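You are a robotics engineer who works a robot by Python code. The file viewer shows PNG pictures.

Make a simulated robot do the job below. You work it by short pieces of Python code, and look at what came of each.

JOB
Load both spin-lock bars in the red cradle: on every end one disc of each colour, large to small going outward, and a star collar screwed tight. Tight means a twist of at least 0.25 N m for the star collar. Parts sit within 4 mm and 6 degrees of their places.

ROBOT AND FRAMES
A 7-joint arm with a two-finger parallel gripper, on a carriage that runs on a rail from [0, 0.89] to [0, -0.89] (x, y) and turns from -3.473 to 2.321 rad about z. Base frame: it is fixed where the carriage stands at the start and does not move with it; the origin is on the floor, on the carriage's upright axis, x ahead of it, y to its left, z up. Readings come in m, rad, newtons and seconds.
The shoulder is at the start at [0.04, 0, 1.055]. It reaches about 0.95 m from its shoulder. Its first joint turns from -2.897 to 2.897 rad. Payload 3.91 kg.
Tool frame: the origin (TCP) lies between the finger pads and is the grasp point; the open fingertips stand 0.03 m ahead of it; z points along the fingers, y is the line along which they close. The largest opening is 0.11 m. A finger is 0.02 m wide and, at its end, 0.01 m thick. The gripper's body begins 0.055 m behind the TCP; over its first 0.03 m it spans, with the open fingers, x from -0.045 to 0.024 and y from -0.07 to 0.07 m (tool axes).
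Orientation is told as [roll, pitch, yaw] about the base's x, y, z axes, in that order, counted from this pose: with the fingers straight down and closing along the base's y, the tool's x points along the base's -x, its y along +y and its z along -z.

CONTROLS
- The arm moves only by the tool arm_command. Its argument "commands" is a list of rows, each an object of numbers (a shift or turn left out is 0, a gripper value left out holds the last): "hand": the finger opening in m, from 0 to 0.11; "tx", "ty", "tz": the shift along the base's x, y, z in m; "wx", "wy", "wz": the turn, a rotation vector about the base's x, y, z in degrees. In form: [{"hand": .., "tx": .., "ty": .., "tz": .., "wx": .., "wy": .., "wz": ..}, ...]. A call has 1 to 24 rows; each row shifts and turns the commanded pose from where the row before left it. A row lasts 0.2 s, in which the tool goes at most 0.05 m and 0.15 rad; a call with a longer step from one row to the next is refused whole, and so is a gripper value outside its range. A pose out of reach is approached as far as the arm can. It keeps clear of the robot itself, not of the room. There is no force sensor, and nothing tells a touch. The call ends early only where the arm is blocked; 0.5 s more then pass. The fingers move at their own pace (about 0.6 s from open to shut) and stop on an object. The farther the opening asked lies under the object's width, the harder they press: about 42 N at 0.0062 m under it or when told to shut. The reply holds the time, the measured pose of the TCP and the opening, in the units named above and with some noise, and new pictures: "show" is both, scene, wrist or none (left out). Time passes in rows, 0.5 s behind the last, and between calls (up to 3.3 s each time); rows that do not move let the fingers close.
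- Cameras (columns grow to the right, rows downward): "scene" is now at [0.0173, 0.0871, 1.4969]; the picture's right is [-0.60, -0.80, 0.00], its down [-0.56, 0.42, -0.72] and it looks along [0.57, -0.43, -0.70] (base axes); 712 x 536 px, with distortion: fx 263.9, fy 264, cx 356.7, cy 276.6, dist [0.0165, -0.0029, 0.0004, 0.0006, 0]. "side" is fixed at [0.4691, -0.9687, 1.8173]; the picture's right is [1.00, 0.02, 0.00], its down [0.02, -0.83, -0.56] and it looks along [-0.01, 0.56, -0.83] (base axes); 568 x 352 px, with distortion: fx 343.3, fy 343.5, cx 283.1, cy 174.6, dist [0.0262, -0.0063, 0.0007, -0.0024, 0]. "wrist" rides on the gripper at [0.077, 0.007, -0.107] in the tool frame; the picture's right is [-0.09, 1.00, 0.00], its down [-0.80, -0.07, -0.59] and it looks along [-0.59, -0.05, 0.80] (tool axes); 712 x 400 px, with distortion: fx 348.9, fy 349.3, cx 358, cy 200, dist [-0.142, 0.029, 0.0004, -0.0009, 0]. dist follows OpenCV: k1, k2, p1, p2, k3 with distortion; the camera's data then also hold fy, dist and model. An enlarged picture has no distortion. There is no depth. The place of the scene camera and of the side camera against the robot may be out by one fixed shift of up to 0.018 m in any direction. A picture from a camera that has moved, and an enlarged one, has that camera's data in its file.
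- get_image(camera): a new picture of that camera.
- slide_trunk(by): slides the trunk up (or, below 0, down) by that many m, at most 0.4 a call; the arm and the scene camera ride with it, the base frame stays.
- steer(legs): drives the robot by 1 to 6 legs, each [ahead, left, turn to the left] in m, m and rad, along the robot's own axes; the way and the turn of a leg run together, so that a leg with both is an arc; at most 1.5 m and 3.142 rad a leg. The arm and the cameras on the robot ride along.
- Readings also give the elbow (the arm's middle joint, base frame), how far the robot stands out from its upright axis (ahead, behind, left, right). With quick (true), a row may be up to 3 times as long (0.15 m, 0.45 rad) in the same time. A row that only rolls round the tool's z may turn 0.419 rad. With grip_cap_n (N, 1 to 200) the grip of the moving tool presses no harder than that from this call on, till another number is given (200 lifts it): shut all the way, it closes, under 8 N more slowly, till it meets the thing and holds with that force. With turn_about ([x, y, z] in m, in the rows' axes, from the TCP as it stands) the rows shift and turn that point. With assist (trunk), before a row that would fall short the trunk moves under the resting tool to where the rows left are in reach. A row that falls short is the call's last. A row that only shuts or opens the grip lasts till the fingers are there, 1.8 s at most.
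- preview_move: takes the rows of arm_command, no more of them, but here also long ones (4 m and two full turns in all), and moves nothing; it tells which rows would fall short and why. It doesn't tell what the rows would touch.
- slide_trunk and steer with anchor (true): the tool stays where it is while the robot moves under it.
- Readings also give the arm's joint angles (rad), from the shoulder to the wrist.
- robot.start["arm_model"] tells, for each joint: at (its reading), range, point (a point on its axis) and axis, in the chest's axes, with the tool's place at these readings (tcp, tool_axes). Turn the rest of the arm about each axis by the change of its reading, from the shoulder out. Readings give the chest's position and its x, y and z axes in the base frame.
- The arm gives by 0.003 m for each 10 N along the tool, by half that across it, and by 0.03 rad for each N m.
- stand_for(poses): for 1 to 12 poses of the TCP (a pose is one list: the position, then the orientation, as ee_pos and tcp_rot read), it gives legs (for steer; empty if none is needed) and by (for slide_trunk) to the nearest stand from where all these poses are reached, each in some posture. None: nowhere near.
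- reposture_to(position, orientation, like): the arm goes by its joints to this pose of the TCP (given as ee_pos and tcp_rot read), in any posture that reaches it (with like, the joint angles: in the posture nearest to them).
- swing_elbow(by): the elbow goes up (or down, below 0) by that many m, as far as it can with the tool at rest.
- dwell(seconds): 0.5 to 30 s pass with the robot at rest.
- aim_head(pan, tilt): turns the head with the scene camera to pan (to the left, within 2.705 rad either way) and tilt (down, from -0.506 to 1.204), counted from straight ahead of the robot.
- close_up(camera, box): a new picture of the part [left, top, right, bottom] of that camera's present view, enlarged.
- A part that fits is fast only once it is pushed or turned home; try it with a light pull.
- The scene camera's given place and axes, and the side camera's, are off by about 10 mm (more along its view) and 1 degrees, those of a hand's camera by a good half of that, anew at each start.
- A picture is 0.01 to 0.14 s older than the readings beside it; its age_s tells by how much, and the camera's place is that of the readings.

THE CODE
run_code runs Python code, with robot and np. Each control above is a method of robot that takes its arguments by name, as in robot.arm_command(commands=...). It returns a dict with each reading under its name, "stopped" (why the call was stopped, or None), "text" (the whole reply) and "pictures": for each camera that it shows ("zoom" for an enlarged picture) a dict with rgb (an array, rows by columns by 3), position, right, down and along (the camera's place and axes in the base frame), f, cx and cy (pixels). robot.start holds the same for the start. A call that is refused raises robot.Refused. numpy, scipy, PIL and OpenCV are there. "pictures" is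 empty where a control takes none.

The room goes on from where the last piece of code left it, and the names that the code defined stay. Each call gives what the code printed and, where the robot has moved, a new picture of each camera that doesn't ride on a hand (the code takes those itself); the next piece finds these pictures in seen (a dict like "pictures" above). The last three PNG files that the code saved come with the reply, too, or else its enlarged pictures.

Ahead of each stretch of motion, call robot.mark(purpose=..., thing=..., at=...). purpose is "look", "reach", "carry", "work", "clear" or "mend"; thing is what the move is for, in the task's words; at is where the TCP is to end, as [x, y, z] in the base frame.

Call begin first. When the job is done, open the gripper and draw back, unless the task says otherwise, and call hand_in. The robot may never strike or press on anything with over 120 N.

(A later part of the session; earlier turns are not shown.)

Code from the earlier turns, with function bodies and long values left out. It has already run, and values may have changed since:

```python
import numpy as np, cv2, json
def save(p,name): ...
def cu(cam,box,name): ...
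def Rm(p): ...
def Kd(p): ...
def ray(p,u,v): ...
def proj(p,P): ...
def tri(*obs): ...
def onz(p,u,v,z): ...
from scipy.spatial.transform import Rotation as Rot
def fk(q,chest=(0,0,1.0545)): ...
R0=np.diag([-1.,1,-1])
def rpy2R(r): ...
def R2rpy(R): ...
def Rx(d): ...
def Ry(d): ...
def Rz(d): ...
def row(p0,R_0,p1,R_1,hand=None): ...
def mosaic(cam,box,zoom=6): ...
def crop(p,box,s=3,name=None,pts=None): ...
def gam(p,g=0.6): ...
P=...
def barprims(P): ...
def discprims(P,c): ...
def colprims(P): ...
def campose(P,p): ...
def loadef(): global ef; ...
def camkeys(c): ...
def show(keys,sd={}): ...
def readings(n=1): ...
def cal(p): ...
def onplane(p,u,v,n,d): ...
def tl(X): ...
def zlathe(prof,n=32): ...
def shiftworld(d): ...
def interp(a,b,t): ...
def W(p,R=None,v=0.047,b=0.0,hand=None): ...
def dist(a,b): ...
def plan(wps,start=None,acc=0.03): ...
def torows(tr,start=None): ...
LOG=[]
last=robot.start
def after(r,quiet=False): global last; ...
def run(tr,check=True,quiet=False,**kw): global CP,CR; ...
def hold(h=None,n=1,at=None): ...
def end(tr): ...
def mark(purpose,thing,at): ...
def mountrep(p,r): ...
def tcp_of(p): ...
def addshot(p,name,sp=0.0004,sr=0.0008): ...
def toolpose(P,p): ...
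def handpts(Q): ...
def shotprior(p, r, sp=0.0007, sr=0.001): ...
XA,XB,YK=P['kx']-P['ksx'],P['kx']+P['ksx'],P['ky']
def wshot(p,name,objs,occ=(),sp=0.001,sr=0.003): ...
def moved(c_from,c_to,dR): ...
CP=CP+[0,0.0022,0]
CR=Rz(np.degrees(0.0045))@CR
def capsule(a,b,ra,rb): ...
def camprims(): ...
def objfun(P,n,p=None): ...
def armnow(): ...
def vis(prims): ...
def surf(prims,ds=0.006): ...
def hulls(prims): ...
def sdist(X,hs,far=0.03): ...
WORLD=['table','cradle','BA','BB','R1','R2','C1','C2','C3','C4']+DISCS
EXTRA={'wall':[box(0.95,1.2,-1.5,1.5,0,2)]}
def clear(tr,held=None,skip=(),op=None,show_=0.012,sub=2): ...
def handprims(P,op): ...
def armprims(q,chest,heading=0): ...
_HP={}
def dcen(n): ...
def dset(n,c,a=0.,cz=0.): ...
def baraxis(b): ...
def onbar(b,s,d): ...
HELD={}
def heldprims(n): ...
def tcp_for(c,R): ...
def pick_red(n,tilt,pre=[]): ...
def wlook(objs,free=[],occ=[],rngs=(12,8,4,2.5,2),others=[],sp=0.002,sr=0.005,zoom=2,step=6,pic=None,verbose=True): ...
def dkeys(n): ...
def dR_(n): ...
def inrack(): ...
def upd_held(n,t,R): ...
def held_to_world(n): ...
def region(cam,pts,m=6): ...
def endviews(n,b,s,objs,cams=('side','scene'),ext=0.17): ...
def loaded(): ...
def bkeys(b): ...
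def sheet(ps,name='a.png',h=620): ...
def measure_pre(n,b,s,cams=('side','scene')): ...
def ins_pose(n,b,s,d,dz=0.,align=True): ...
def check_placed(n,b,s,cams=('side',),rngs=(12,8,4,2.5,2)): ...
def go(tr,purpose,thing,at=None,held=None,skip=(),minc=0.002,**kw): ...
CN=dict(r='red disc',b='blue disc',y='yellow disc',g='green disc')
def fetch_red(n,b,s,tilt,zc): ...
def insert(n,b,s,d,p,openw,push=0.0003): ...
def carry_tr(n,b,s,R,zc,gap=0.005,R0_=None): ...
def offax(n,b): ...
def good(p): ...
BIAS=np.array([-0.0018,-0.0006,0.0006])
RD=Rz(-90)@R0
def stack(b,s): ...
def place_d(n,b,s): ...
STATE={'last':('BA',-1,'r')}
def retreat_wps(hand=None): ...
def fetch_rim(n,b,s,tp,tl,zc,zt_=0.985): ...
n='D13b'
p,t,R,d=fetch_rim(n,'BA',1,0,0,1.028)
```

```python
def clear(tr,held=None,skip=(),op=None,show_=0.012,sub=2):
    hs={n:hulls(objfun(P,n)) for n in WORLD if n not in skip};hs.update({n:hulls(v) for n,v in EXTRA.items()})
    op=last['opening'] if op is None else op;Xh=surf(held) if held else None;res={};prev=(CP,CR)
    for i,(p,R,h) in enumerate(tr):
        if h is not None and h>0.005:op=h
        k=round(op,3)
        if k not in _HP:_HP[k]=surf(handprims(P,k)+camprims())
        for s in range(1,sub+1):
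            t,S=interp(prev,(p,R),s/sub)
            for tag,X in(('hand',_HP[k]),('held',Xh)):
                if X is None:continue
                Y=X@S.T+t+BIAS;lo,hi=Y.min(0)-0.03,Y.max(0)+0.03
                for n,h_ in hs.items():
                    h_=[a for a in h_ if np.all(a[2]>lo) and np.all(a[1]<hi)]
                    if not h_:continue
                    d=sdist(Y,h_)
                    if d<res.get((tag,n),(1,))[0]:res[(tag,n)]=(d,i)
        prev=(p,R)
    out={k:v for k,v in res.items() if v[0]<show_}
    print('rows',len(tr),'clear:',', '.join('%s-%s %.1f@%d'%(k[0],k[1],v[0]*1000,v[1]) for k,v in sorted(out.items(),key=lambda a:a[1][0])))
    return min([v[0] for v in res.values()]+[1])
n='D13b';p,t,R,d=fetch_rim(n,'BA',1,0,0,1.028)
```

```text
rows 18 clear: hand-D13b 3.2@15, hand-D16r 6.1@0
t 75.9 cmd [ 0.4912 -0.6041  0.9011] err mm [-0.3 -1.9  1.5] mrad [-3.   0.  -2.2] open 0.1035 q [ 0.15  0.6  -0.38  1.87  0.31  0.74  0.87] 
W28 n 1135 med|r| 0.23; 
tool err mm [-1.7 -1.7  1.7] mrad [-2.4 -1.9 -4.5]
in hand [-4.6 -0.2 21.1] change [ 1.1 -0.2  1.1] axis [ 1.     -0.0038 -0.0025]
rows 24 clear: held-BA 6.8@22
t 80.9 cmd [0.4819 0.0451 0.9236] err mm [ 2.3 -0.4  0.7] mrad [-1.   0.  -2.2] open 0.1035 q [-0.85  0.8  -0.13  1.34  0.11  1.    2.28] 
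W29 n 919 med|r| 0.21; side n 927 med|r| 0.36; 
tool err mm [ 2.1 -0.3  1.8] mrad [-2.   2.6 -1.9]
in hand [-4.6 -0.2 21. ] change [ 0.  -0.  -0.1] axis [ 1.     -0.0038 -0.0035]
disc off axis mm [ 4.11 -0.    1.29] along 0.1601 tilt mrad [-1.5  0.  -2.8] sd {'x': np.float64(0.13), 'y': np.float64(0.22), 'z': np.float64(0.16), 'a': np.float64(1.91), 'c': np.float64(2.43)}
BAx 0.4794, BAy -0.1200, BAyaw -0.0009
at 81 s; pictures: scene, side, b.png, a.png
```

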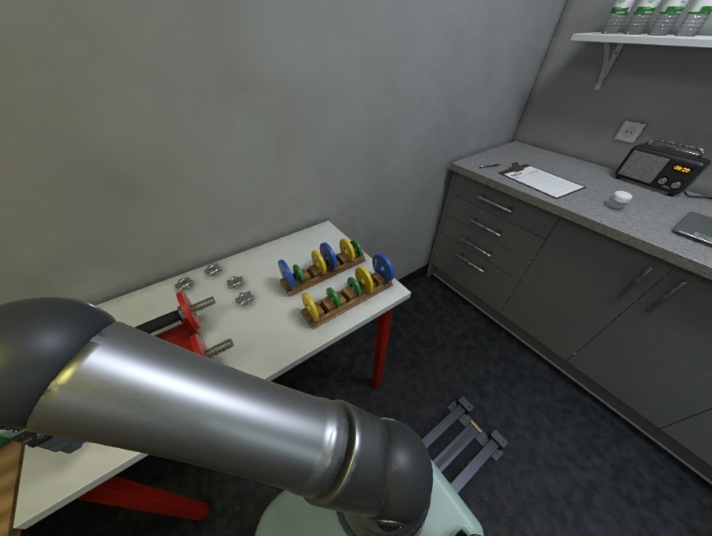

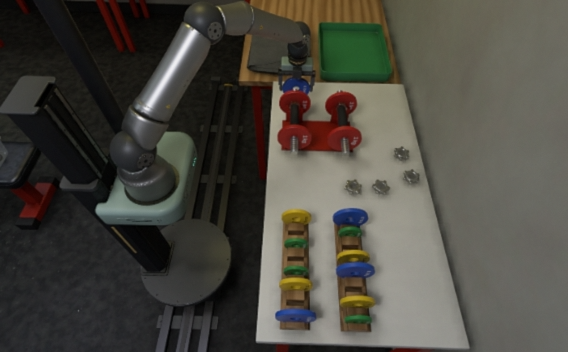

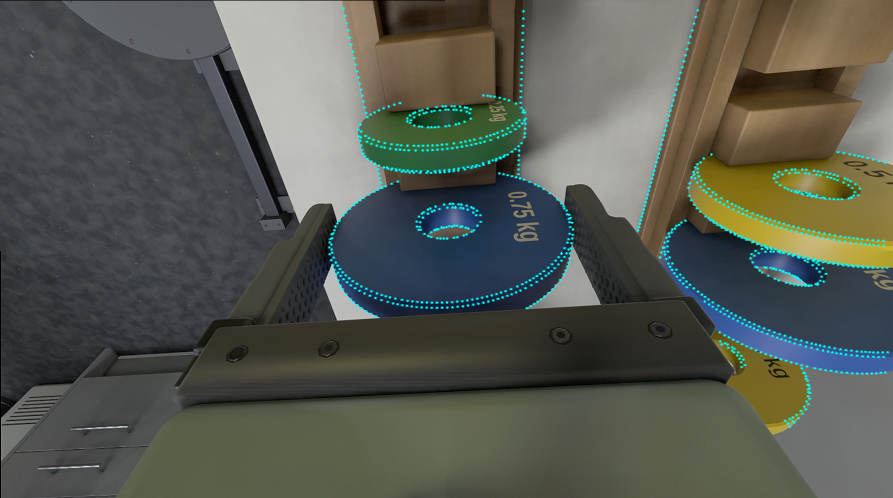

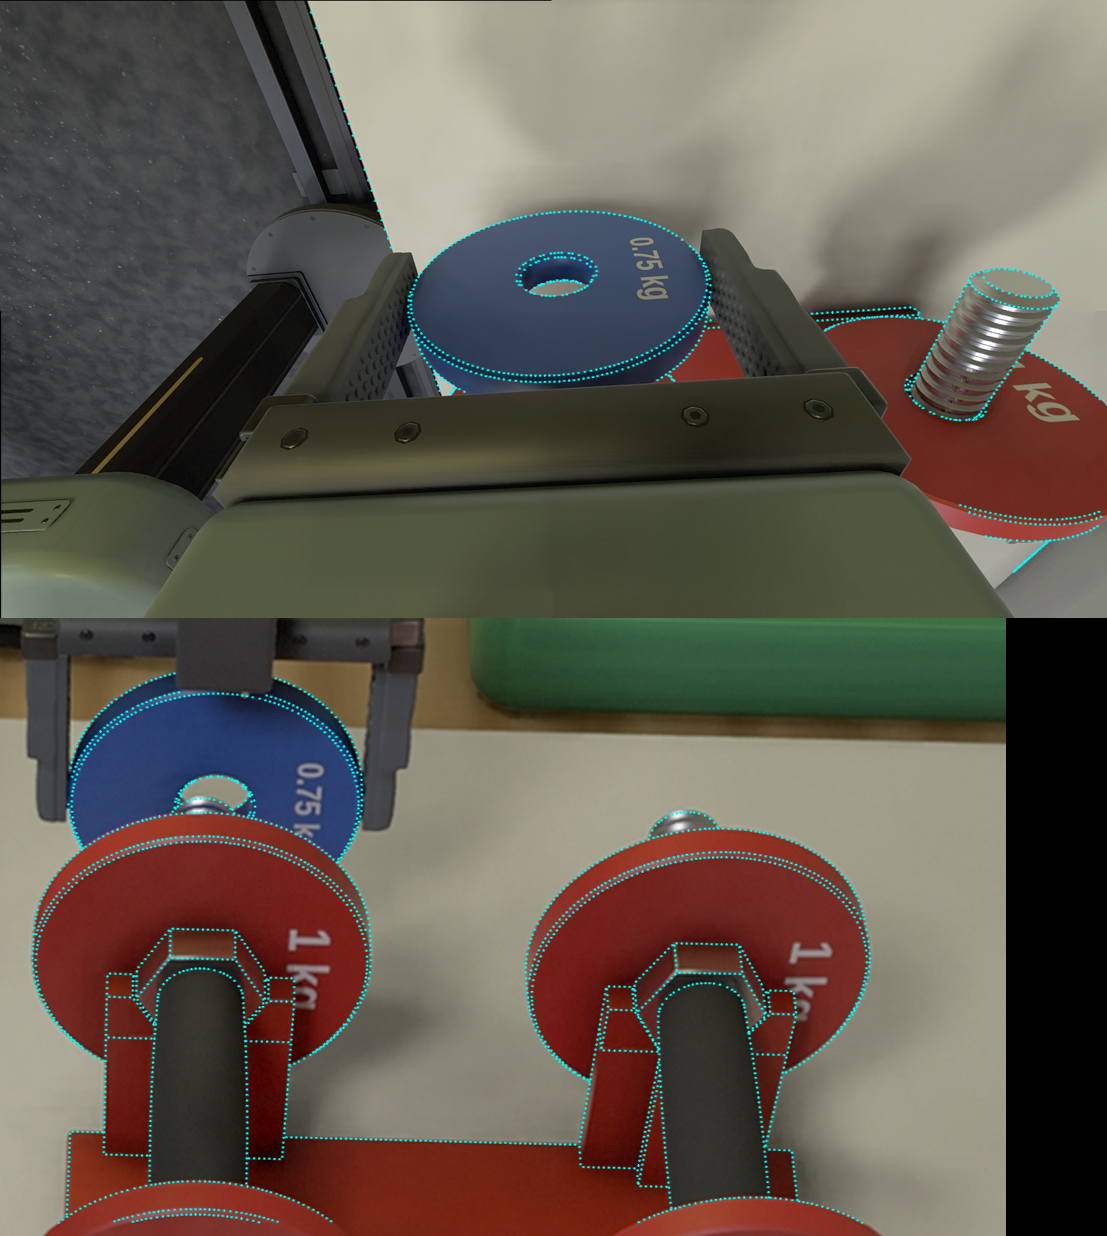

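```python
def fkerr(L):
    h=0.0045 if L['chest'][1]<-0.1 else 0
    f=fk(L['q'],(0,0,0));Rh=Rz(np.degrees(h));return Rh@f[0]+np.array(L['chest'])-L['CP'],Rot.from_matrix(Rh@f[1]@L['CR'].T).as_rotvec()
for L in LOG[11:]:
    e,w=fkerr(L);print(L['t'],L['CP'].round(3),'fk',(e*1000).round(1),'ee',((L['ep']-L['CP'])*1000).round(1),(Rot.from_matrix(L['R']@L['CR'].T).as_rotvec()*1000).round(1),L['chest'],L['base'])
print(last['chest axes'])
```

```text
27.1 [ 0.6   -0.525  1.03 ] fk [1.  2.5 0.6] ee [0.1 1.7 0.7] [-4.7 -1.6  2.1] [0.0006, -0.3895, 1.0552] [0.0012, -0.3911, 0.004]
29.8 [ 0.647 -0.571  0.947] fk [1.1 1.6 1.2] ee [-0.1 -0.3  1. ] [ 2.  -1.6 -0.6] [0.0005, -0.39, 1.0552] [0.0008, -0.3906, 0.003]
34.5 [0.646 0.04  0.962] fk [-0.8  2.4  0.8] ee [-2.2  0.2 -0.1] [-1.  -4.6 -0.2] [0.001, -0.3898, 1.0548] [0.0008, -0.3906, 0.003]
36.5 [0.648 0.016 0.962] fk [1.1 0.9 1. ] ee [-0.6 -1.8 -1.4] [-4.5 -3.6 -4.2] [0.001, -0.3898, 1.0548] [0.0008, -0.3906, 0.003]
38.5 [ 0.647 -0.038  0.962] fk [ 0.4 -0.1  1.7] ee [-0.  -0.2  0.7] [-2.3 -6.6  3.7] [0.0004, -0.3913, 1.0549] [0.0008, -0.3906, 0.003]
43.2 [ 0.649 -0.69   0.947] fk [-0.3  0.7  0. ] ee [-0.9  0.5 -0.2] [-1.  -3.4 -1.1] [0.0004, -0.3912, 1.0552] [0.0008, -0.3906, 0.003]
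46.6 [ 0.648 -0.281  0.961] fk [-0.3 -0.6  1.2] ee [-1.4 -0.7  2. ] [-2.  -2.4 -3.3] [0.0011, -0.392, 1.0538] [0.0008, -0.3906, 0.003]
49.5 [ 0.649 -0.2    0.96 ] fk [-0.5 -1.3  1. ] ee [0.1 0.7 0.6] [-2.7  0.6  4.7] [-0.0015, -0.3924, 1.0552] [0.0008, -0.3906, 0.003]
53.3 [ 0.491 -0.53   0.947] fk [-2.3 -0.3  2.1] ee [-2.1 -0.4  1.2] [-3. -6. -1.] [-0.0005, -0.3918, 1.0552] [0.0008, -0.3906, 0.003]
57.6 [0.481 0.041 0.963] fk [ 0.2 -0.9 -0.2] ee [ 0.9 -0.8 -0.4] [-2. -5. -2.] [0.0, -0.3911, 1.0537] [0.0008, -0.3906, 0.003]
60.2 [ 0.479 -0.037  0.963] fk [-1.2  1.2  1.1] ee [0.4 0.9 1.4] [-2.3 -7.  -1. ] [-0.0004, -0.3915, 1.0538] [0.0008, -0.3906, 0.003]
65.1 [ 0.491 -0.73   0.947] fk [0.1 0.  0.4] ee [1.4 0.5 1. ] [ 0. -4.  0.] [-0.0003, -0.3916, 1.0537] [0.0008, -0.3906, 0.003]
69.0 [ 0.482 -0.28   0.961] fk [0.5 1.2 2. ] ee [1.3 1.1 1.8] [-2. -4. -0.] [0.0, -0.3915, 1.0537] [0.0008, -0.3906, 0.003]
71.4 [ 0.481 -0.201  0.96 ] fk [-0.8  0.   1.3] ee [ 0.2 -1.4  1.9] [-1.  -5.  -1.7] [-0.0003, -0.3915, 1.0538] [0.0008, -0.3906, 0.003]
75.9 [ 0.491 -0.604  0.901] fk [-0.5 -1.3  1.5] ee [-0.3 -1.9  1.5] [-3.   0.  -2.2] [0.0005, -0.392, 1.0549] [0.0008, -0.3906, 0.003]
80.9 [0.482 0.045 0.924] fk [ 3.4 -0.2  1.2] ee [ 2.3 -0.4  0.7] [-1.   0.  -2.2] [0.0009, -0.3917, 1.0549] [0.0008, -0.3906, 0.003]
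[[1.0, 0.0045, -0.0003], [-0.0045, 1.0, -0.0003], [0.0003, 0.0003, 1.0]]
at 81 s; pictures: none, as the robot has not moved
```

```python
def nudge(n,b,s,p,frac=0.8):
    T=P['T'+n[3]];k=-(1-frac)*(BIAS-p['err'])*[1,0,1]
    p1,R1=ins_pose(n,b,s,P['bL']+T/2+0.0005)
    run(plan([W(p1+k,R1,v=0.003)]));return measure_pre(n,b,s,cams=('side',))
p,t,R=nudge(n,'BA',1,p);print(fkerr(LOG[-1])[0]*1000)
```

```text
t 81.8 cmd [0.4785 0.0405 0.9226] err mm [ 0.5 -0.3  1.1] mrad [ 0.1 -0.  -0.2] open 0.1035 q [-0.85  0.79 -0.13  1.38  0.11  0.99  2.28] 
W30 n 959 med|r| 0.23; side n 920 med|r| 0.36; 
tool err mm [ 0.3 -0.9  1.3] mrad [-2.   2.5 -0.6]
in hand [-4.6 -0.2 21. ] change [-0. -0.  0.] axis [ 1.     -0.004  -0.0038]
disc off axis mm [-0.9   0.   -0.36] along 0.1554 tilt mrad [-0.7  0.  -1.8] sd {'x': np.float64(0.13), 'y': np.float64(0.2), 'z': np.float64(0.15), 'a': np.float64(1.83), 'c': np.float64(2.41)}
BAx 0.4794, BAy -0.1205, BAyaw -0.0003
[ 1.3985 -1.4231  0.6293]
at 82 s; pictures: scene, side, a.png
```

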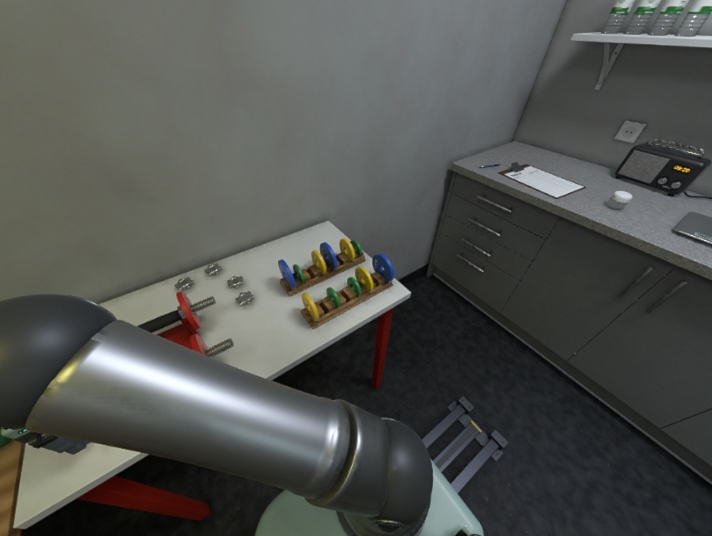

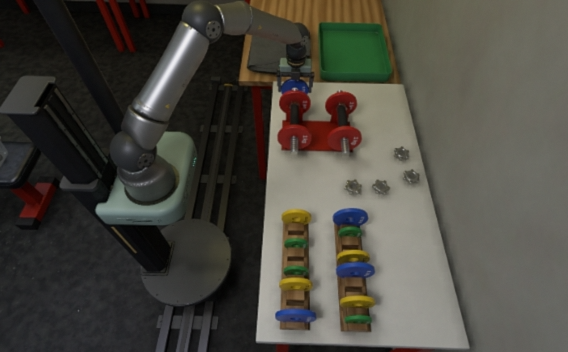

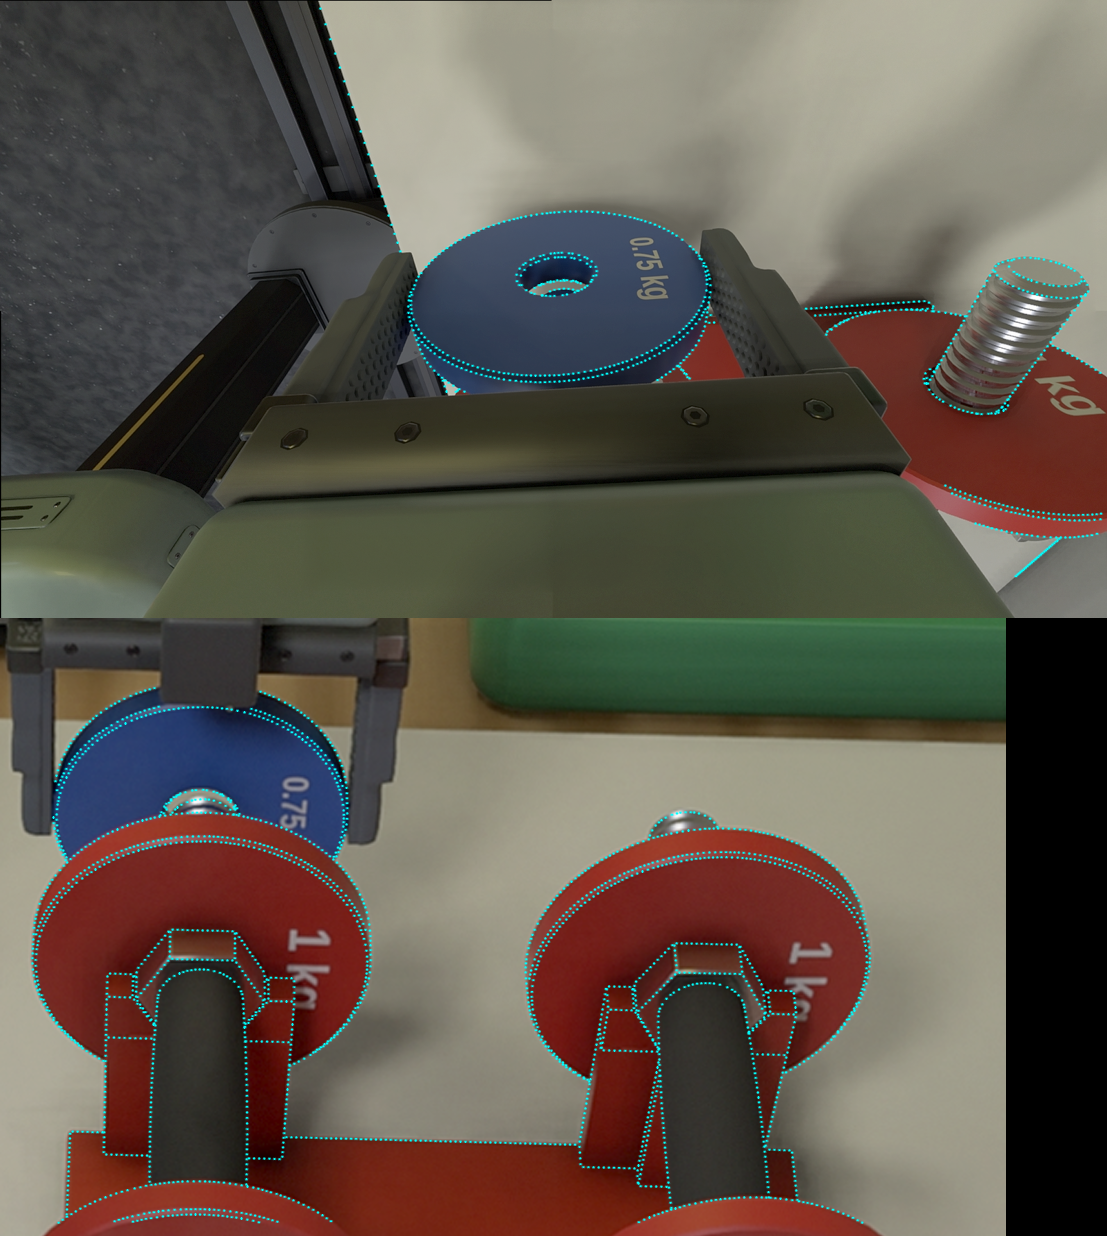

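```python
BIAS=np.array([-0.0013,-0.0007,0.0008])
def insert(n,b,s,d,p,openw,push=0.001):
    T=P['T'+n[3]];k=(p['err']-BIAS)*0.5
    ky=k*[1,2,1]
    p1,R1=ins_pose(n,b,s,P['bL']+T/2+0.0005);p2,_=ins_pose(n,b,s,P['bL']+T/2-0.007);p3,_=ins_pose(n,b,s,d+0.005,-0.0002);p4,_=ins_pose(n,b,s,d-push,-0.0004)
    w=[W(p1+k*0.8,R1,v=0.003,b=0.0005)] if np.linalg.norm(p1+k*0.8-CP)>0.0015 else []
    tr=plan(w+[W(p2+k,R1,v=0.005,b=0.002),W(p3+ky,v=0.014,b=0.002),W(p4+ky,v=0.004)]);tr+=hold(None,1,end(tr))
    r=run(tr+hold(openw,1,end(tr)));dset(n,onbar(b,s,d)-[0,0,0.0006]);STATE['last']=(b,s,n[3])
    d0=P['bho']
    for m in stack(b,s):dset(m,onbar(b,s,d0+P['T'+m[3]]/2+0.0003)-[0,0,0.0006]);d0+=P['T'+m[3]]
    return r
insert(n,'BA',1,d,p,0.11);p=check_placed(n,'BA',1)
```

```text
t 83.6 cmd [ 0.4802 -0.0223  0.9228] err mm [-0.3  0.2  3. ] mrad [ 3.6 -1.  -0. ] open 0.1099 q [-0.79  0.69 -0.14  1.56  0.11  0.9   2.19] 
W31 n 1314 med|r| 0.24; side n 820 med|r| 0.32; 
tool err mm [-0.2  0.4  1.5] mrad [ 3.8 -3.2  0.2]
D11r from place mm 0.1 off axis [-0.   0.  -0.5] tilt deg [-0.   0.   0.1]
D13b from place mm 0.1 off axis [ 0.  -0.  -0.5] tilt deg [-0.1  0.   0.1]
BAx 0.4794, BAy -0.1201, BAyaw -0.0015
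at 84 s; pictures: scene, side, a.png
```

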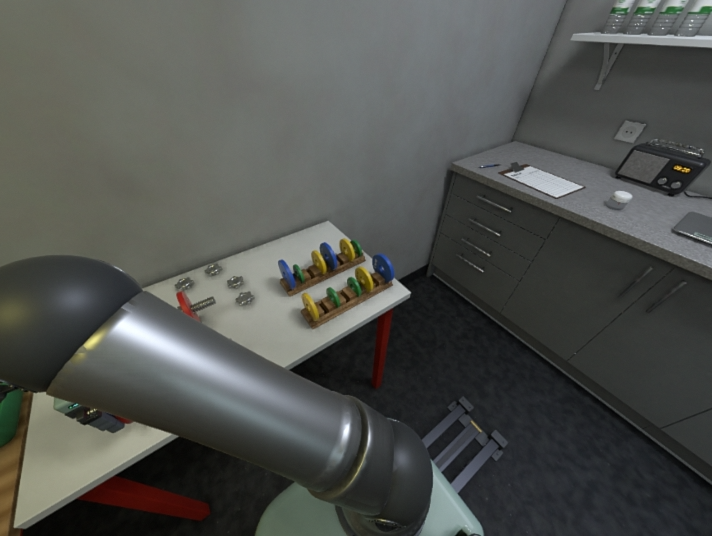

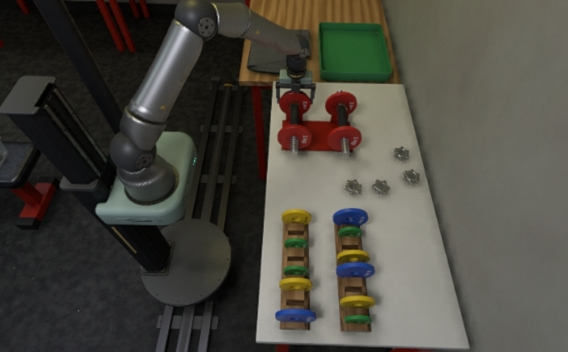

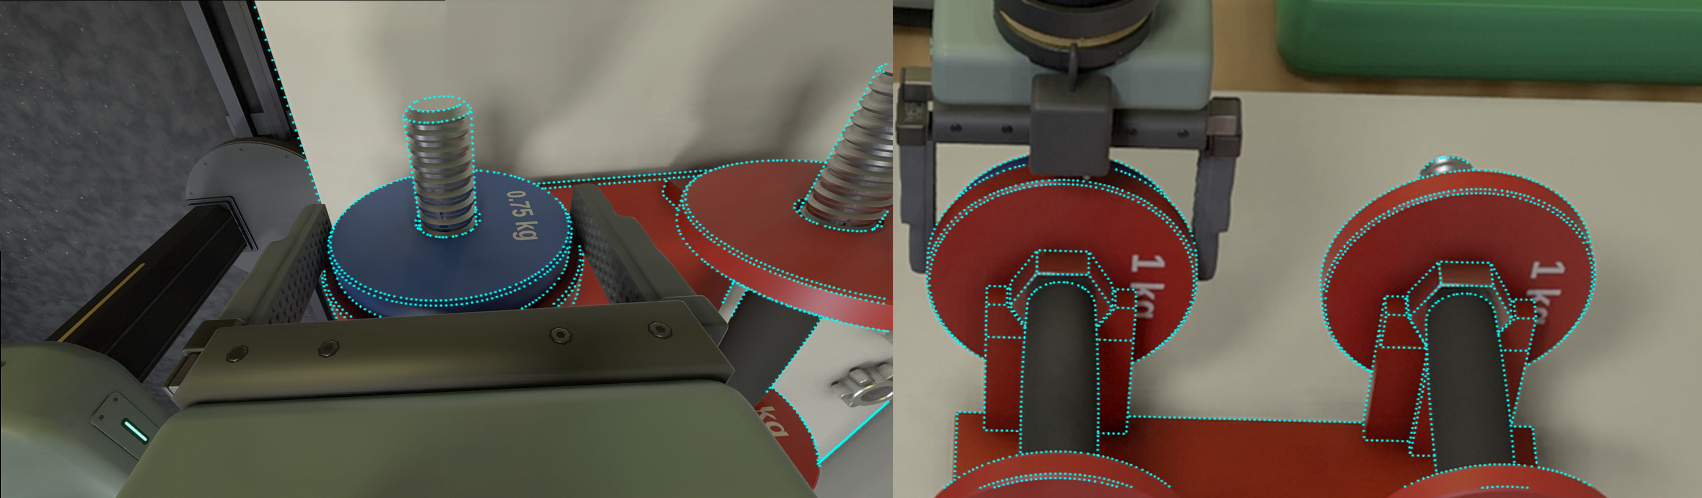

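```python
_clear=clear
import io,contextlib
def go(tr,purpose,thing,at=None,held=None,skip=(),minc=0.002,**kw):
    global CP,CR
    c=clear(tr,held,skip)
    if c<minc:   # the start pose may be close by itself: judge the way from row 2 on
        s=(CP,CR);CP,CR=tr[1][0],tr[1][1]
        try:c=clear(tr[2:],held,skip,op=[last['opening'],*[h for _,_,h in tr[:2] if h]][-1])
        finally:CP,CR=s
        if c<minc:raise RuntimeError('too close')
    mark(purpose,thing,tr[-1][0] if at is None else at);return run(tr,**kw)
def load_rim(n,b,s,tp,tl,zc,zt_=0.985):
    p,t,R,d=fetch_rim(n,b,s,tp,tl,zc,zt_)
    assert good(p) and offax(n,b)<0.006
    if np.linalg.norm((p['err']-BIAS)[[0,2]])>0.0035:p,t,R=nudge(n,b,s,p,0.6)
    insert(n,b,s,d,p,min(0.11,2*P['R'+n[3]]+0.010));return check_placed(n,b,s)
p=load_rim('D17b','BA',-1,0,0,0.99)
```

```text
rows 24 clear: hand-D13b 2.5@0, hand-D11r 2.7@0, hand-D17b 3.2@21
t 89.3 cmd [ 0.4906 -0.7755  0.9009] err mm [-0.9 -0.   1.4] mrad [-5.   7.  -3.2] open 0.1037 q [ 0.47  0.79 -0.36  1.49  0.32  0.92  0.65] 
W32 n 1130 med|r| 0.29; 
tool err mm [-1.2 -0.4  1.2] mrad [-3.5  2.9 -4.7]
in hand [ 5.3 -0.2 20.5] change [-0.4 -0.2  0.5] axis [ 1.     -0.0036 -0.0044]
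rows 18 clear: held-BA 6.8@16
t 93.1 cmd [ 0.4806 -0.2847  0.9229] err mm [-0.3  0.2  2.3] mrad [-2.  -1.  -4.2] open 0.1037 q [-0.44  0.44 -0.24  2.02  0.16  0.7   1.67] 
W33 n 876 med|r| 0.18; side n 558 med|r| 0.27; 
tool err mm [-1.1  0.   1.6] mrad [-2.2 -1.1 -5.7]
in hand [ 5.2 -0.2 20.6] change [-0.   0.   0.1] axis [ 0.9999 -0.0039  0.0098]
disc off axis mm [-0.04  0.    0.65] along 0.1591 tilt mrad [12.  -0.   1.4] sd {'x': np.float64(0.11), 'y': np.float64(0.13), 'z': np.float64(0.2), 'a': np.float64(2.5), 'c': np.float64(2.01)}
BAx 0.4795, BAy -0.1204, BAyaw -0.0005
t 95.4 cmd [ 0.4808 -0.2179  0.9222] err mm [1.7 0.3 1.4] mrad [-5.4 -3.  -4.2] open 0.11 q [-0.55  0.49 -0.23  1.95  0.16  0.72  1.81] 
W34 n 1779 med|r| 0.31; side n 650 med|r| 0.36; 
tool err mm [0.4 0.  0.7] mrad [-4.1 -4.6 -6.7]
D16r from place mm 0.3 off axis [-0.1  0.  -0.8] tilt deg [ 0.  -0.   0.1]
D17b from place mm 0.3 off axis [-0.1  0.  -0.9] tilt deg [ 0.4 -0.   0.1]
BAx 0.4797, BAy -0.1199, BAyaw -0.0012
at 95 s; pictures: scene, side, b.png, a.png
```

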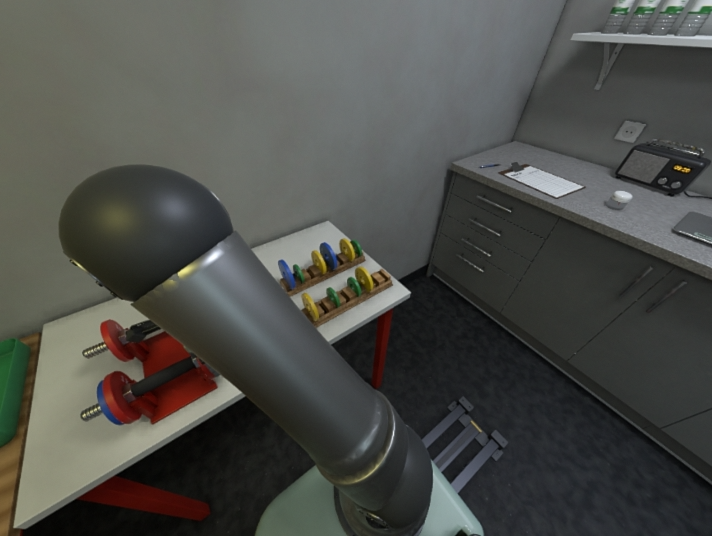

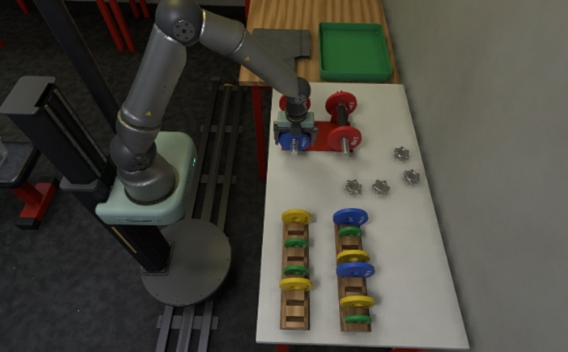

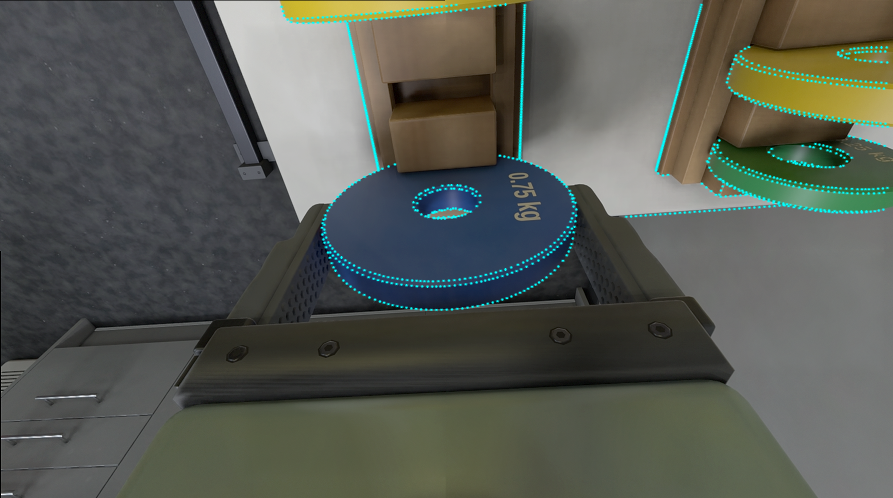

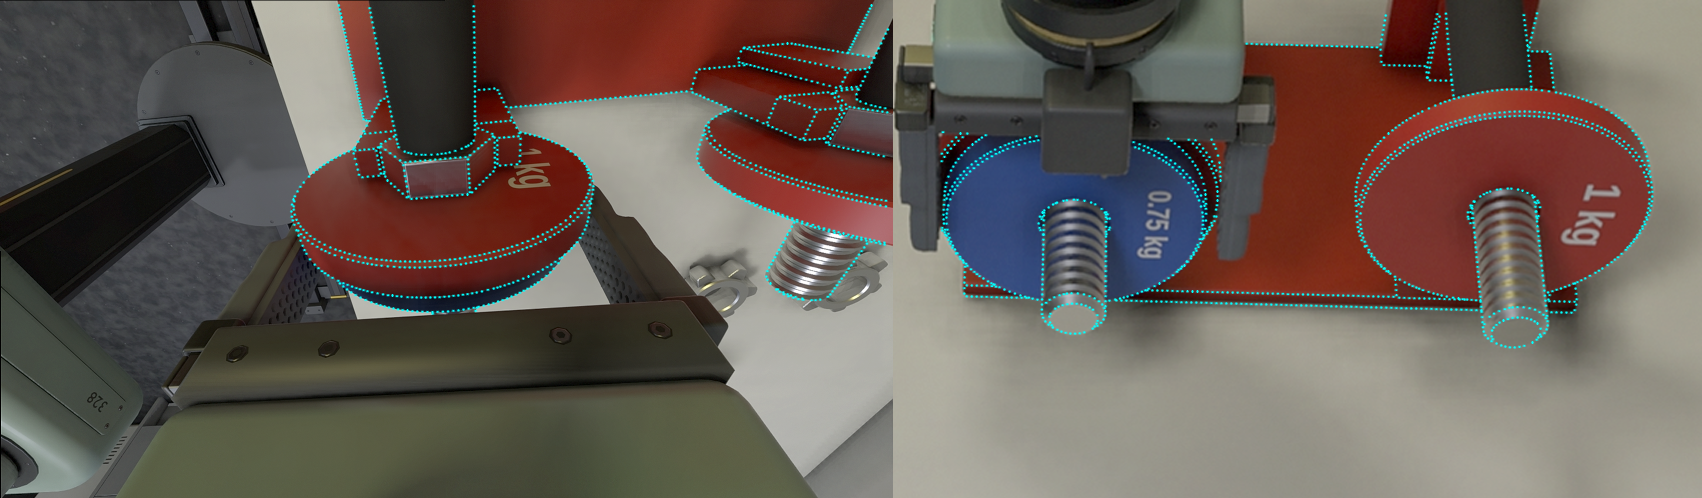

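```python
p=load_rim('D20b','BB',1,0,17,1.028)
```

```text
rows 13 clear: hand-D20b 3.2@10, hand-D17b 3.2@0, hand-D16r 7.7@0
t 98.6 cmd [ 0.6505 -0.4842  0.9008] err mm [-1.   1.2  2. ] mrad [-7.   1.  -3.2] open 0.1035 q [-0.02  0.84 -0.28  1.38  0.25  0.96  1.27] 
W35 n 867 med|r| 0.26; 
tool err mm [-1.1  0.9  2.5] mrad [-7.7 -2.9 -4.2]
in hand [-7.2 -0.2 21.4] change [-1.5 -0.2  1.4] axis [ 1.     -0.004  -0.0074]
rows 21 clear: held-BB 6.8@19
t 103.5 cmd [0.644  0.0469 0.9229] err mm [-0.2  0.7  0.6] mrad [-3.   1.7 -2.2] open 0.1035 q [-0.8   1.07 -0.31  0.87  0.1   0.99  2.21] 
W36 n 773 med|r| 0.17; side n 565 med|r| 0.31; 
tool err mm [-0.2  0.4  0.7] mrad [-3.3  0.6 -0.8]
in hand [-7.2 -0.2 21.3] change [-0. -0. -0.] axis [ 1.     -0.0035 -0.0013]
disc off axis mm [ 1.16  0.   -0.04] along 0.1608 tilt mrad [3.1 0.  0.5] sd {'x': np.float64(0.17), 'y': np.float64(0.22), 'z': np.float64(0.15), 'a': np.float64(2.32), 'c': np.float64(2.71)}
BBx 0.6493, BBy -0.1208, BByaw 0.0034
t 106.6 cmd [ 0.6437 -0.0201  0.9225] err mm [-0.3  0.2  0.5] mrad [-5.2  1.7 -0.5] open 0.11 q [-0.76  0.94 -0.31  1.15  0.11  0.84  2.11] 
W37 n 1398 med|r| 0.19; side n 445 med|r| 0.31; 
tool err mm [-0.6  0.2  0.9] mrad [-1.8  0.2  1.1]
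D22r from place mm 1.1 off axis [-0.1 -0.  -0.6] tilt deg [ 0.  0. -0.]
D20b from place mm 1.2 off axis [-0.1 -0.  -0.5] tilt deg [-0.2 -0.  -0. ]
BBx 0.6493, BBy -0.1206, BByaw 0.0039
at 107 s; pictures: scene, side, b.png, a.png
```

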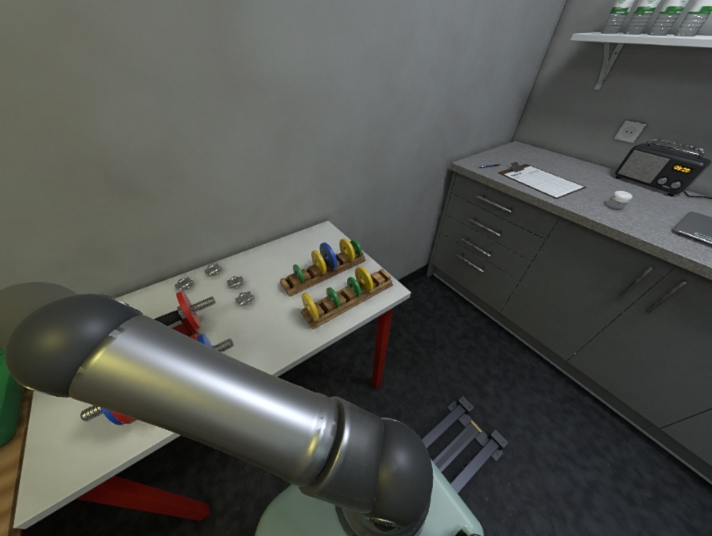

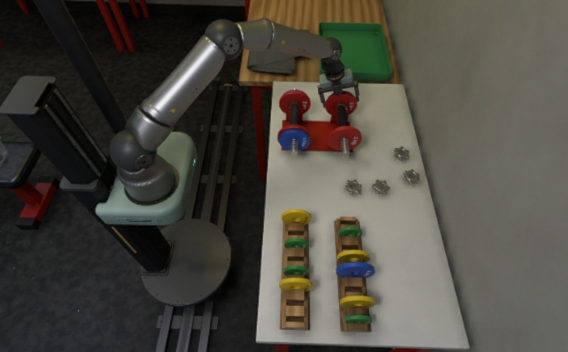

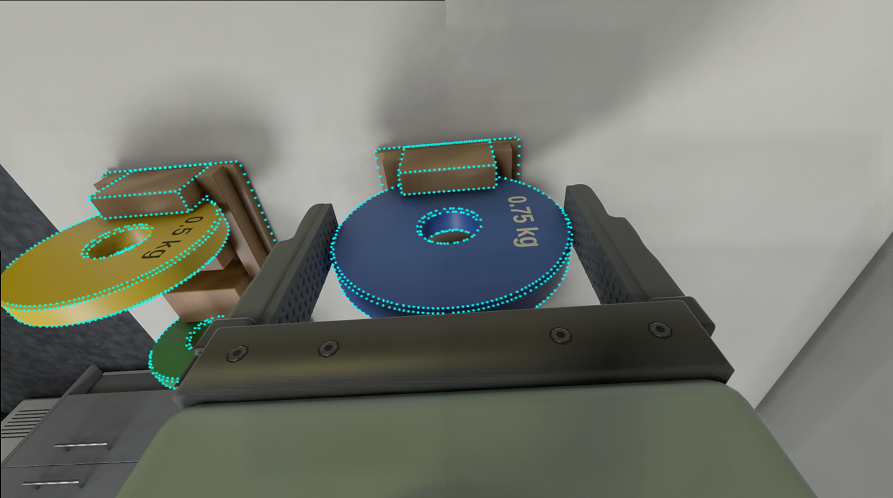

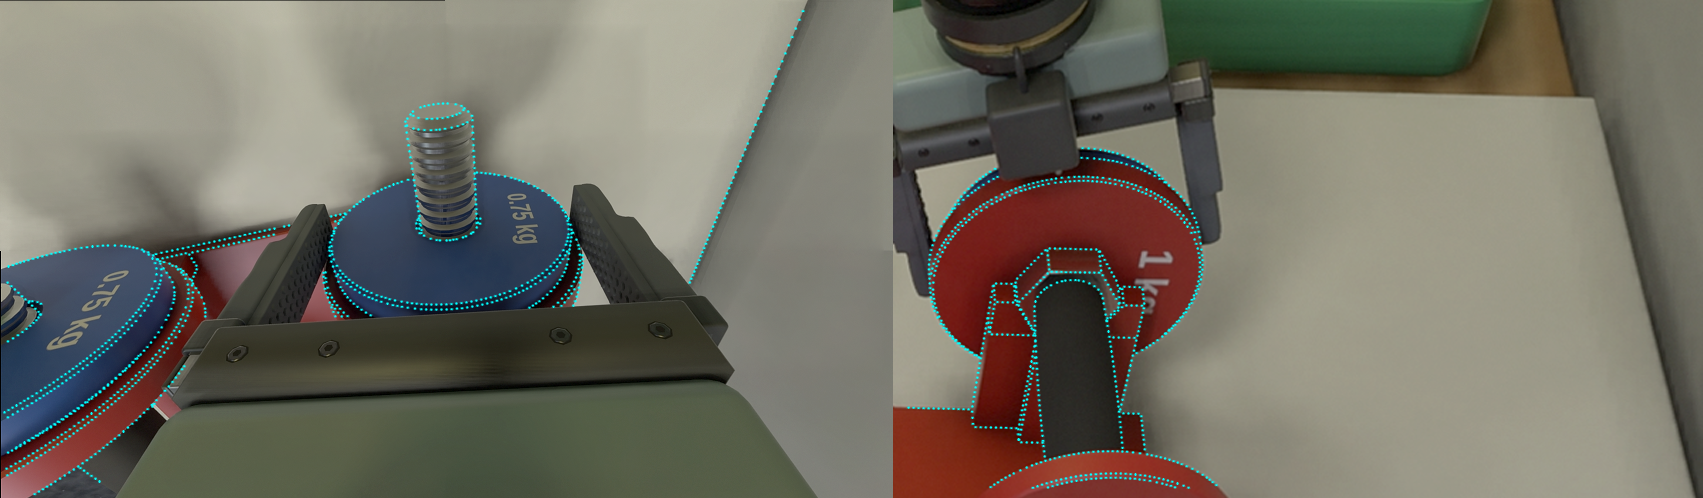

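```python
ERRS=[np.array(e)/1000 for e in[(-1.7,-1.7,1.7),(0.3,-0.9,1.3),(-0.2,0.4,1.5),(-1.2,-0.4,1.2),(-1.1,0,1.6),(0.4,0,0.7),(-1.1,0.9,2.5),(-0.2,0.4,0.7),(-0.6,0.2,0.9)]]
_wlook=wlook
def wlook(*a,**k):
    p,t,R=_wlook(*a,**k);ERRS.append(p['err']);return p,t,R
def rebias():
    global BIAS
    BIAS=np.mean(ERRS[-10:],axis=0);print('bias',(BIAS*1000).round(1))
rebias();p=load_rim('D24b','BB',-1,0,0,0.99)
```

```text
bias [-0.6 -0.1  1.3]
rows 22 clear: hand-D20b 2.5@0, hand-D24b 3.2@19, hand-D22r 4.8@0
t 112.3 cmd [ 0.6499 -0.6562  0.9005] err mm [-0.5 -1.3  0.6] mrad [-4.  -1.  -1.2] open 0.1038 q [ 0.26  0.97 -0.29  1.12  0.27  1.08  1.02] 
W38 n 1311 med|r| 0.24; 
tool err mm [-0.5 -1.3 -0.2] mrad [-2.9 -5.6 -3. ]
in hand [ 7.2 -0.2 18. ] change [ 1.5 -0.2 -2. ] axis [ 1.     -0.0021 -0.0028]
rows 15 clear: held-BB 6.8@13
t 115.6 cmd [ 0.6507 -0.2877  0.9199] err mm [-0.3 -0.3  0.6] mrad [-5.  -1.  -1.2] open 0.1038 q [-0.33  0.81 -0.28  1.36  0.23  1.    1.59] 
W39 n 1074 med|r| 0.26; side n 212 med|r| 0.25; 
tool err mm [-1.  -0.5  0.2] mrad [-2.9 -3.9 -4.1]
in hand [ 7.2 -0.2 17.9] change [ 0.   0.  -0.1] axis [ 1.     -0.0028 -0.0013]
disc off axis mm [-0.03 -0.   -1.08] along 0.1598 tilt mrad [1.6 0.  4.2] sd {'x': np.float64(0.13), 'y': np.float64(0.12), 'z': np.float64(0.22), 'a': np.float64(2.29), 'c': np.float64(1.96)}
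BBx 0.6492, BBy -0.1212, BByaw 0.0030
t 118.3 cmd [ 0.6504 -0.2211  0.92  ] err mm [ 0.5 -1.2  0.4] mrad [-6.1 -1.  -4.1] open 0.11 q [-0.43  0.85 -0.27  1.29  0.23  1.03  1.7 ] 
W40 n 1903 med|r| 0.26; side n 225 med|r| 0.33; 
tool err mm [-1.1 -1.3 -0.4] mrad [-4.2 -1.9 -7.3]
D25r from place mm 0.8 off axis [ 0.  0. -1.] tilt deg [0. 0. 0.]
D24b from place mm 0.6 off axis [ 0.1  0.  -0.9] tilt deg [ 0.2  0.  -0.3]
BBx 0.6491, BBy -0.1207, BByaw 0.0036
at 118 s; pictures: scene, side, b.png, a.png
```

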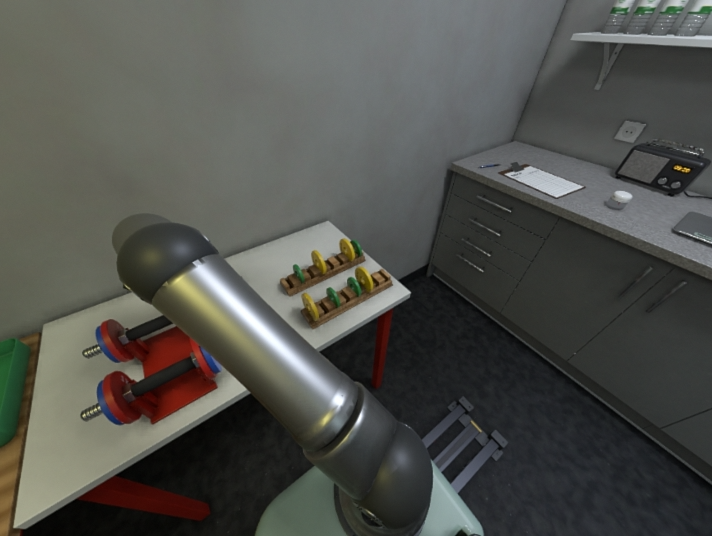

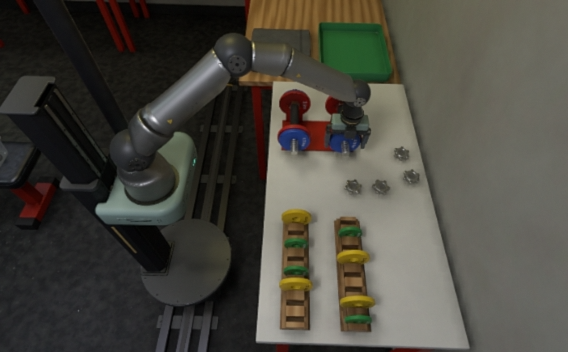

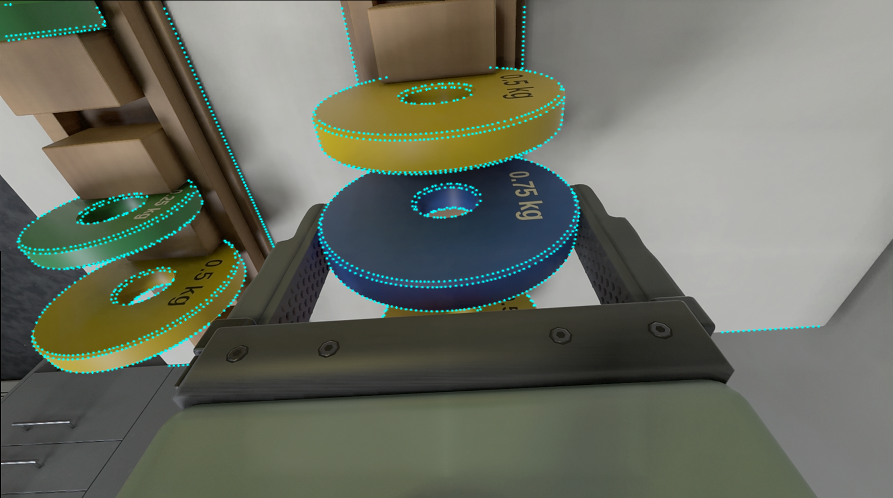

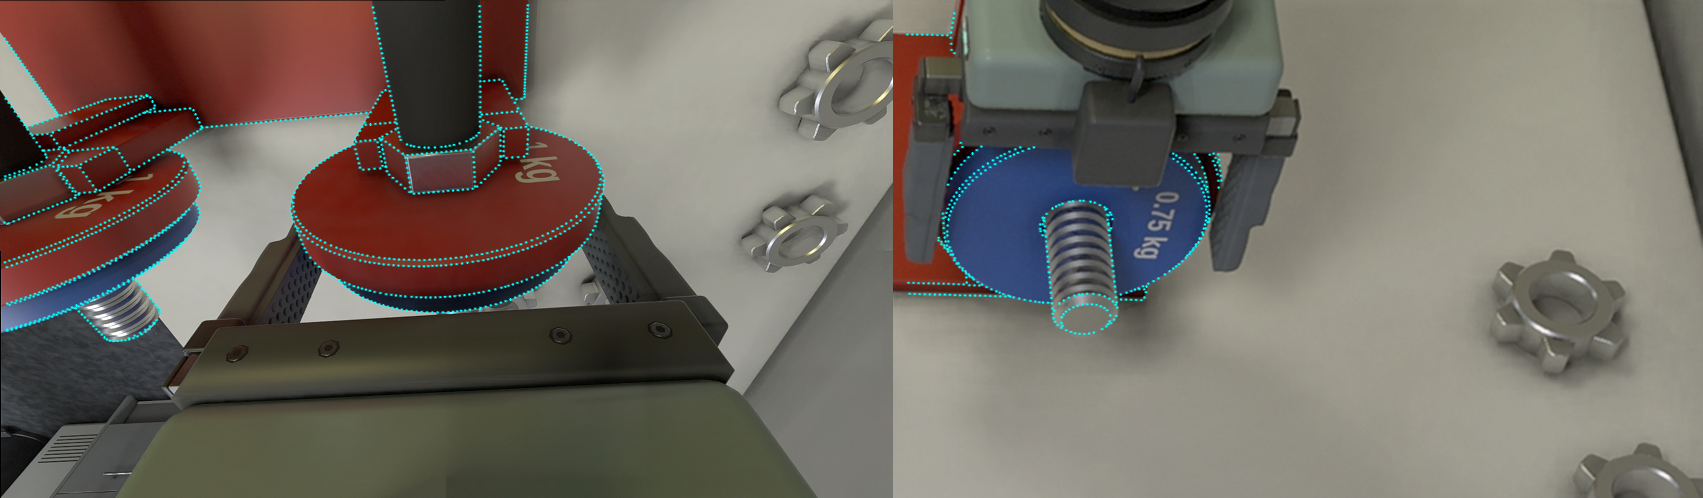

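```python
assert STATE['last']==('BB',-1,'b') and abs((P['D24by']-P['BBy'])*-1-place_d('D24b','BB',-1))<0.003
rebias();p=load_rim('D23y','BB',1,0,17,1.021,0.975)
```

```text
bias [-0.7 -0.2  0.9]
rows 15 clear: hand-D24b 3.1@0, hand-D23y 6.1@12, hand-D25r 8.6@0
t 122.2 cmd [ 0.6499 -0.6042  0.8927] err mm [-0.2 -2.   1. ] mrad [-4.   0.  -3.2] open 0.0896 q [ 0.19  0.92 -0.27  1.23  0.25  1.02  1.09] 
W41 n 1065 med|r| 0.25; 
tool err mm [-0.5 -1.9  1.1] mrad [-2.9 -4.3 -2.5]
in hand [-4.5 -0.2 20. ] change [ 1.6 -0.2 -0. ] axis [ 1.     -0.0017 -0.0055]
rows 23 clear: held-BB 6.8@21
t 127.3 cmd [0.6436 0.0436 0.9215] err mm [-2.2  0.5 -1.3] mrad [-4.   4.7 -2.2] open 0.0896 q [-0.8   1.05 -0.3   0.92  0.09  0.96  2.21] 
W42 n 813 med|r| 0.20; side n 568 med|r| 0.30; 
tool err mm [-4.  -0.9 -0.9] mrad [-2.9  1.9 -1.5]
in hand [-4.4 -0.2 19.8] change [ 0.1  0.  -0.1] axis [ 1.     -0.0019 -0.0039]
disc off axis mm [-3.63 -0.01 -1.61] along 0.1589 tilt mrad [-0.3 -0.   1.8] sd {'x': np.float64(0.17), 'y': np.float64(0.18), 'z': np.float64(0.15), 'a': np.float64(2.45), 'c': np.float64(3.01)}
BBx 0.6493, BBy -0.1208, BByaw 0.0032
t 128.6 cmd [0.6458 0.0397 0.9224] err mm [-1.5 -1.7 -0.9] mrad [-3.8  4.7 -3.4] open 0.0896 q [-0.79  1.05 -0.3   0.91  0.09  0.97  2.2 ] 
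W43 n 812 med|r| 0.18; side n 563 med|r| 0.30; 
tool err mm [-2.2 -1.5 -0.8] mrad [-2.5  2.1 -2.4]
in hand [-4.5 -0.2 19.9] change [-0.  -0.   0.1] axis [ 1.     -0.002  -0.0043]
disc off axis mm [ 0.5   0.   -0.73] along 0.1542 tilt mrad [-0.8 -0.   1.4] sd {'x': np.float64(0.17), 'y': np.float64(0.18), 'z': np.float64(0.16), 'a': np.float64(2.5), 'c': np.float64(3.04)}
BBx 0.6493, BBy -0.1205, BByaw 0.0033
t 130.5 cmd [ 0.6447 -0.0109  0.9219] err mm [-1.3  0.1  1.7] mrad [3.7 5.7 2.6] open 0.1003 q [-0.76  0.94 -0.29  1.13  0.1   0.85  2.13] 
W44 n 1380 med|r| 0.19; side n 452 med|r| 0.36; 
tool err mm [-3.2  0.1  0.7] mrad [4.  2.  4.4]
D22r from place mm 0.7 off axis [ 0.   0.  -0.6] tilt deg [-0.6 -0.   1.2]
D20b from place mm 0.0 off axis [-0.3 -0.  -0.1] tilt deg [-1.1 -0.  -0.4]
D23y from place mm 1.2 off axis [ 0.   0.  -0.5] tilt deg [-0.1 -0.   0.2]
BBx 0.6494, BBy -0.1206, BByaw 0.0040
at 131 s; pictures: scene, side, b.png, a.png
```

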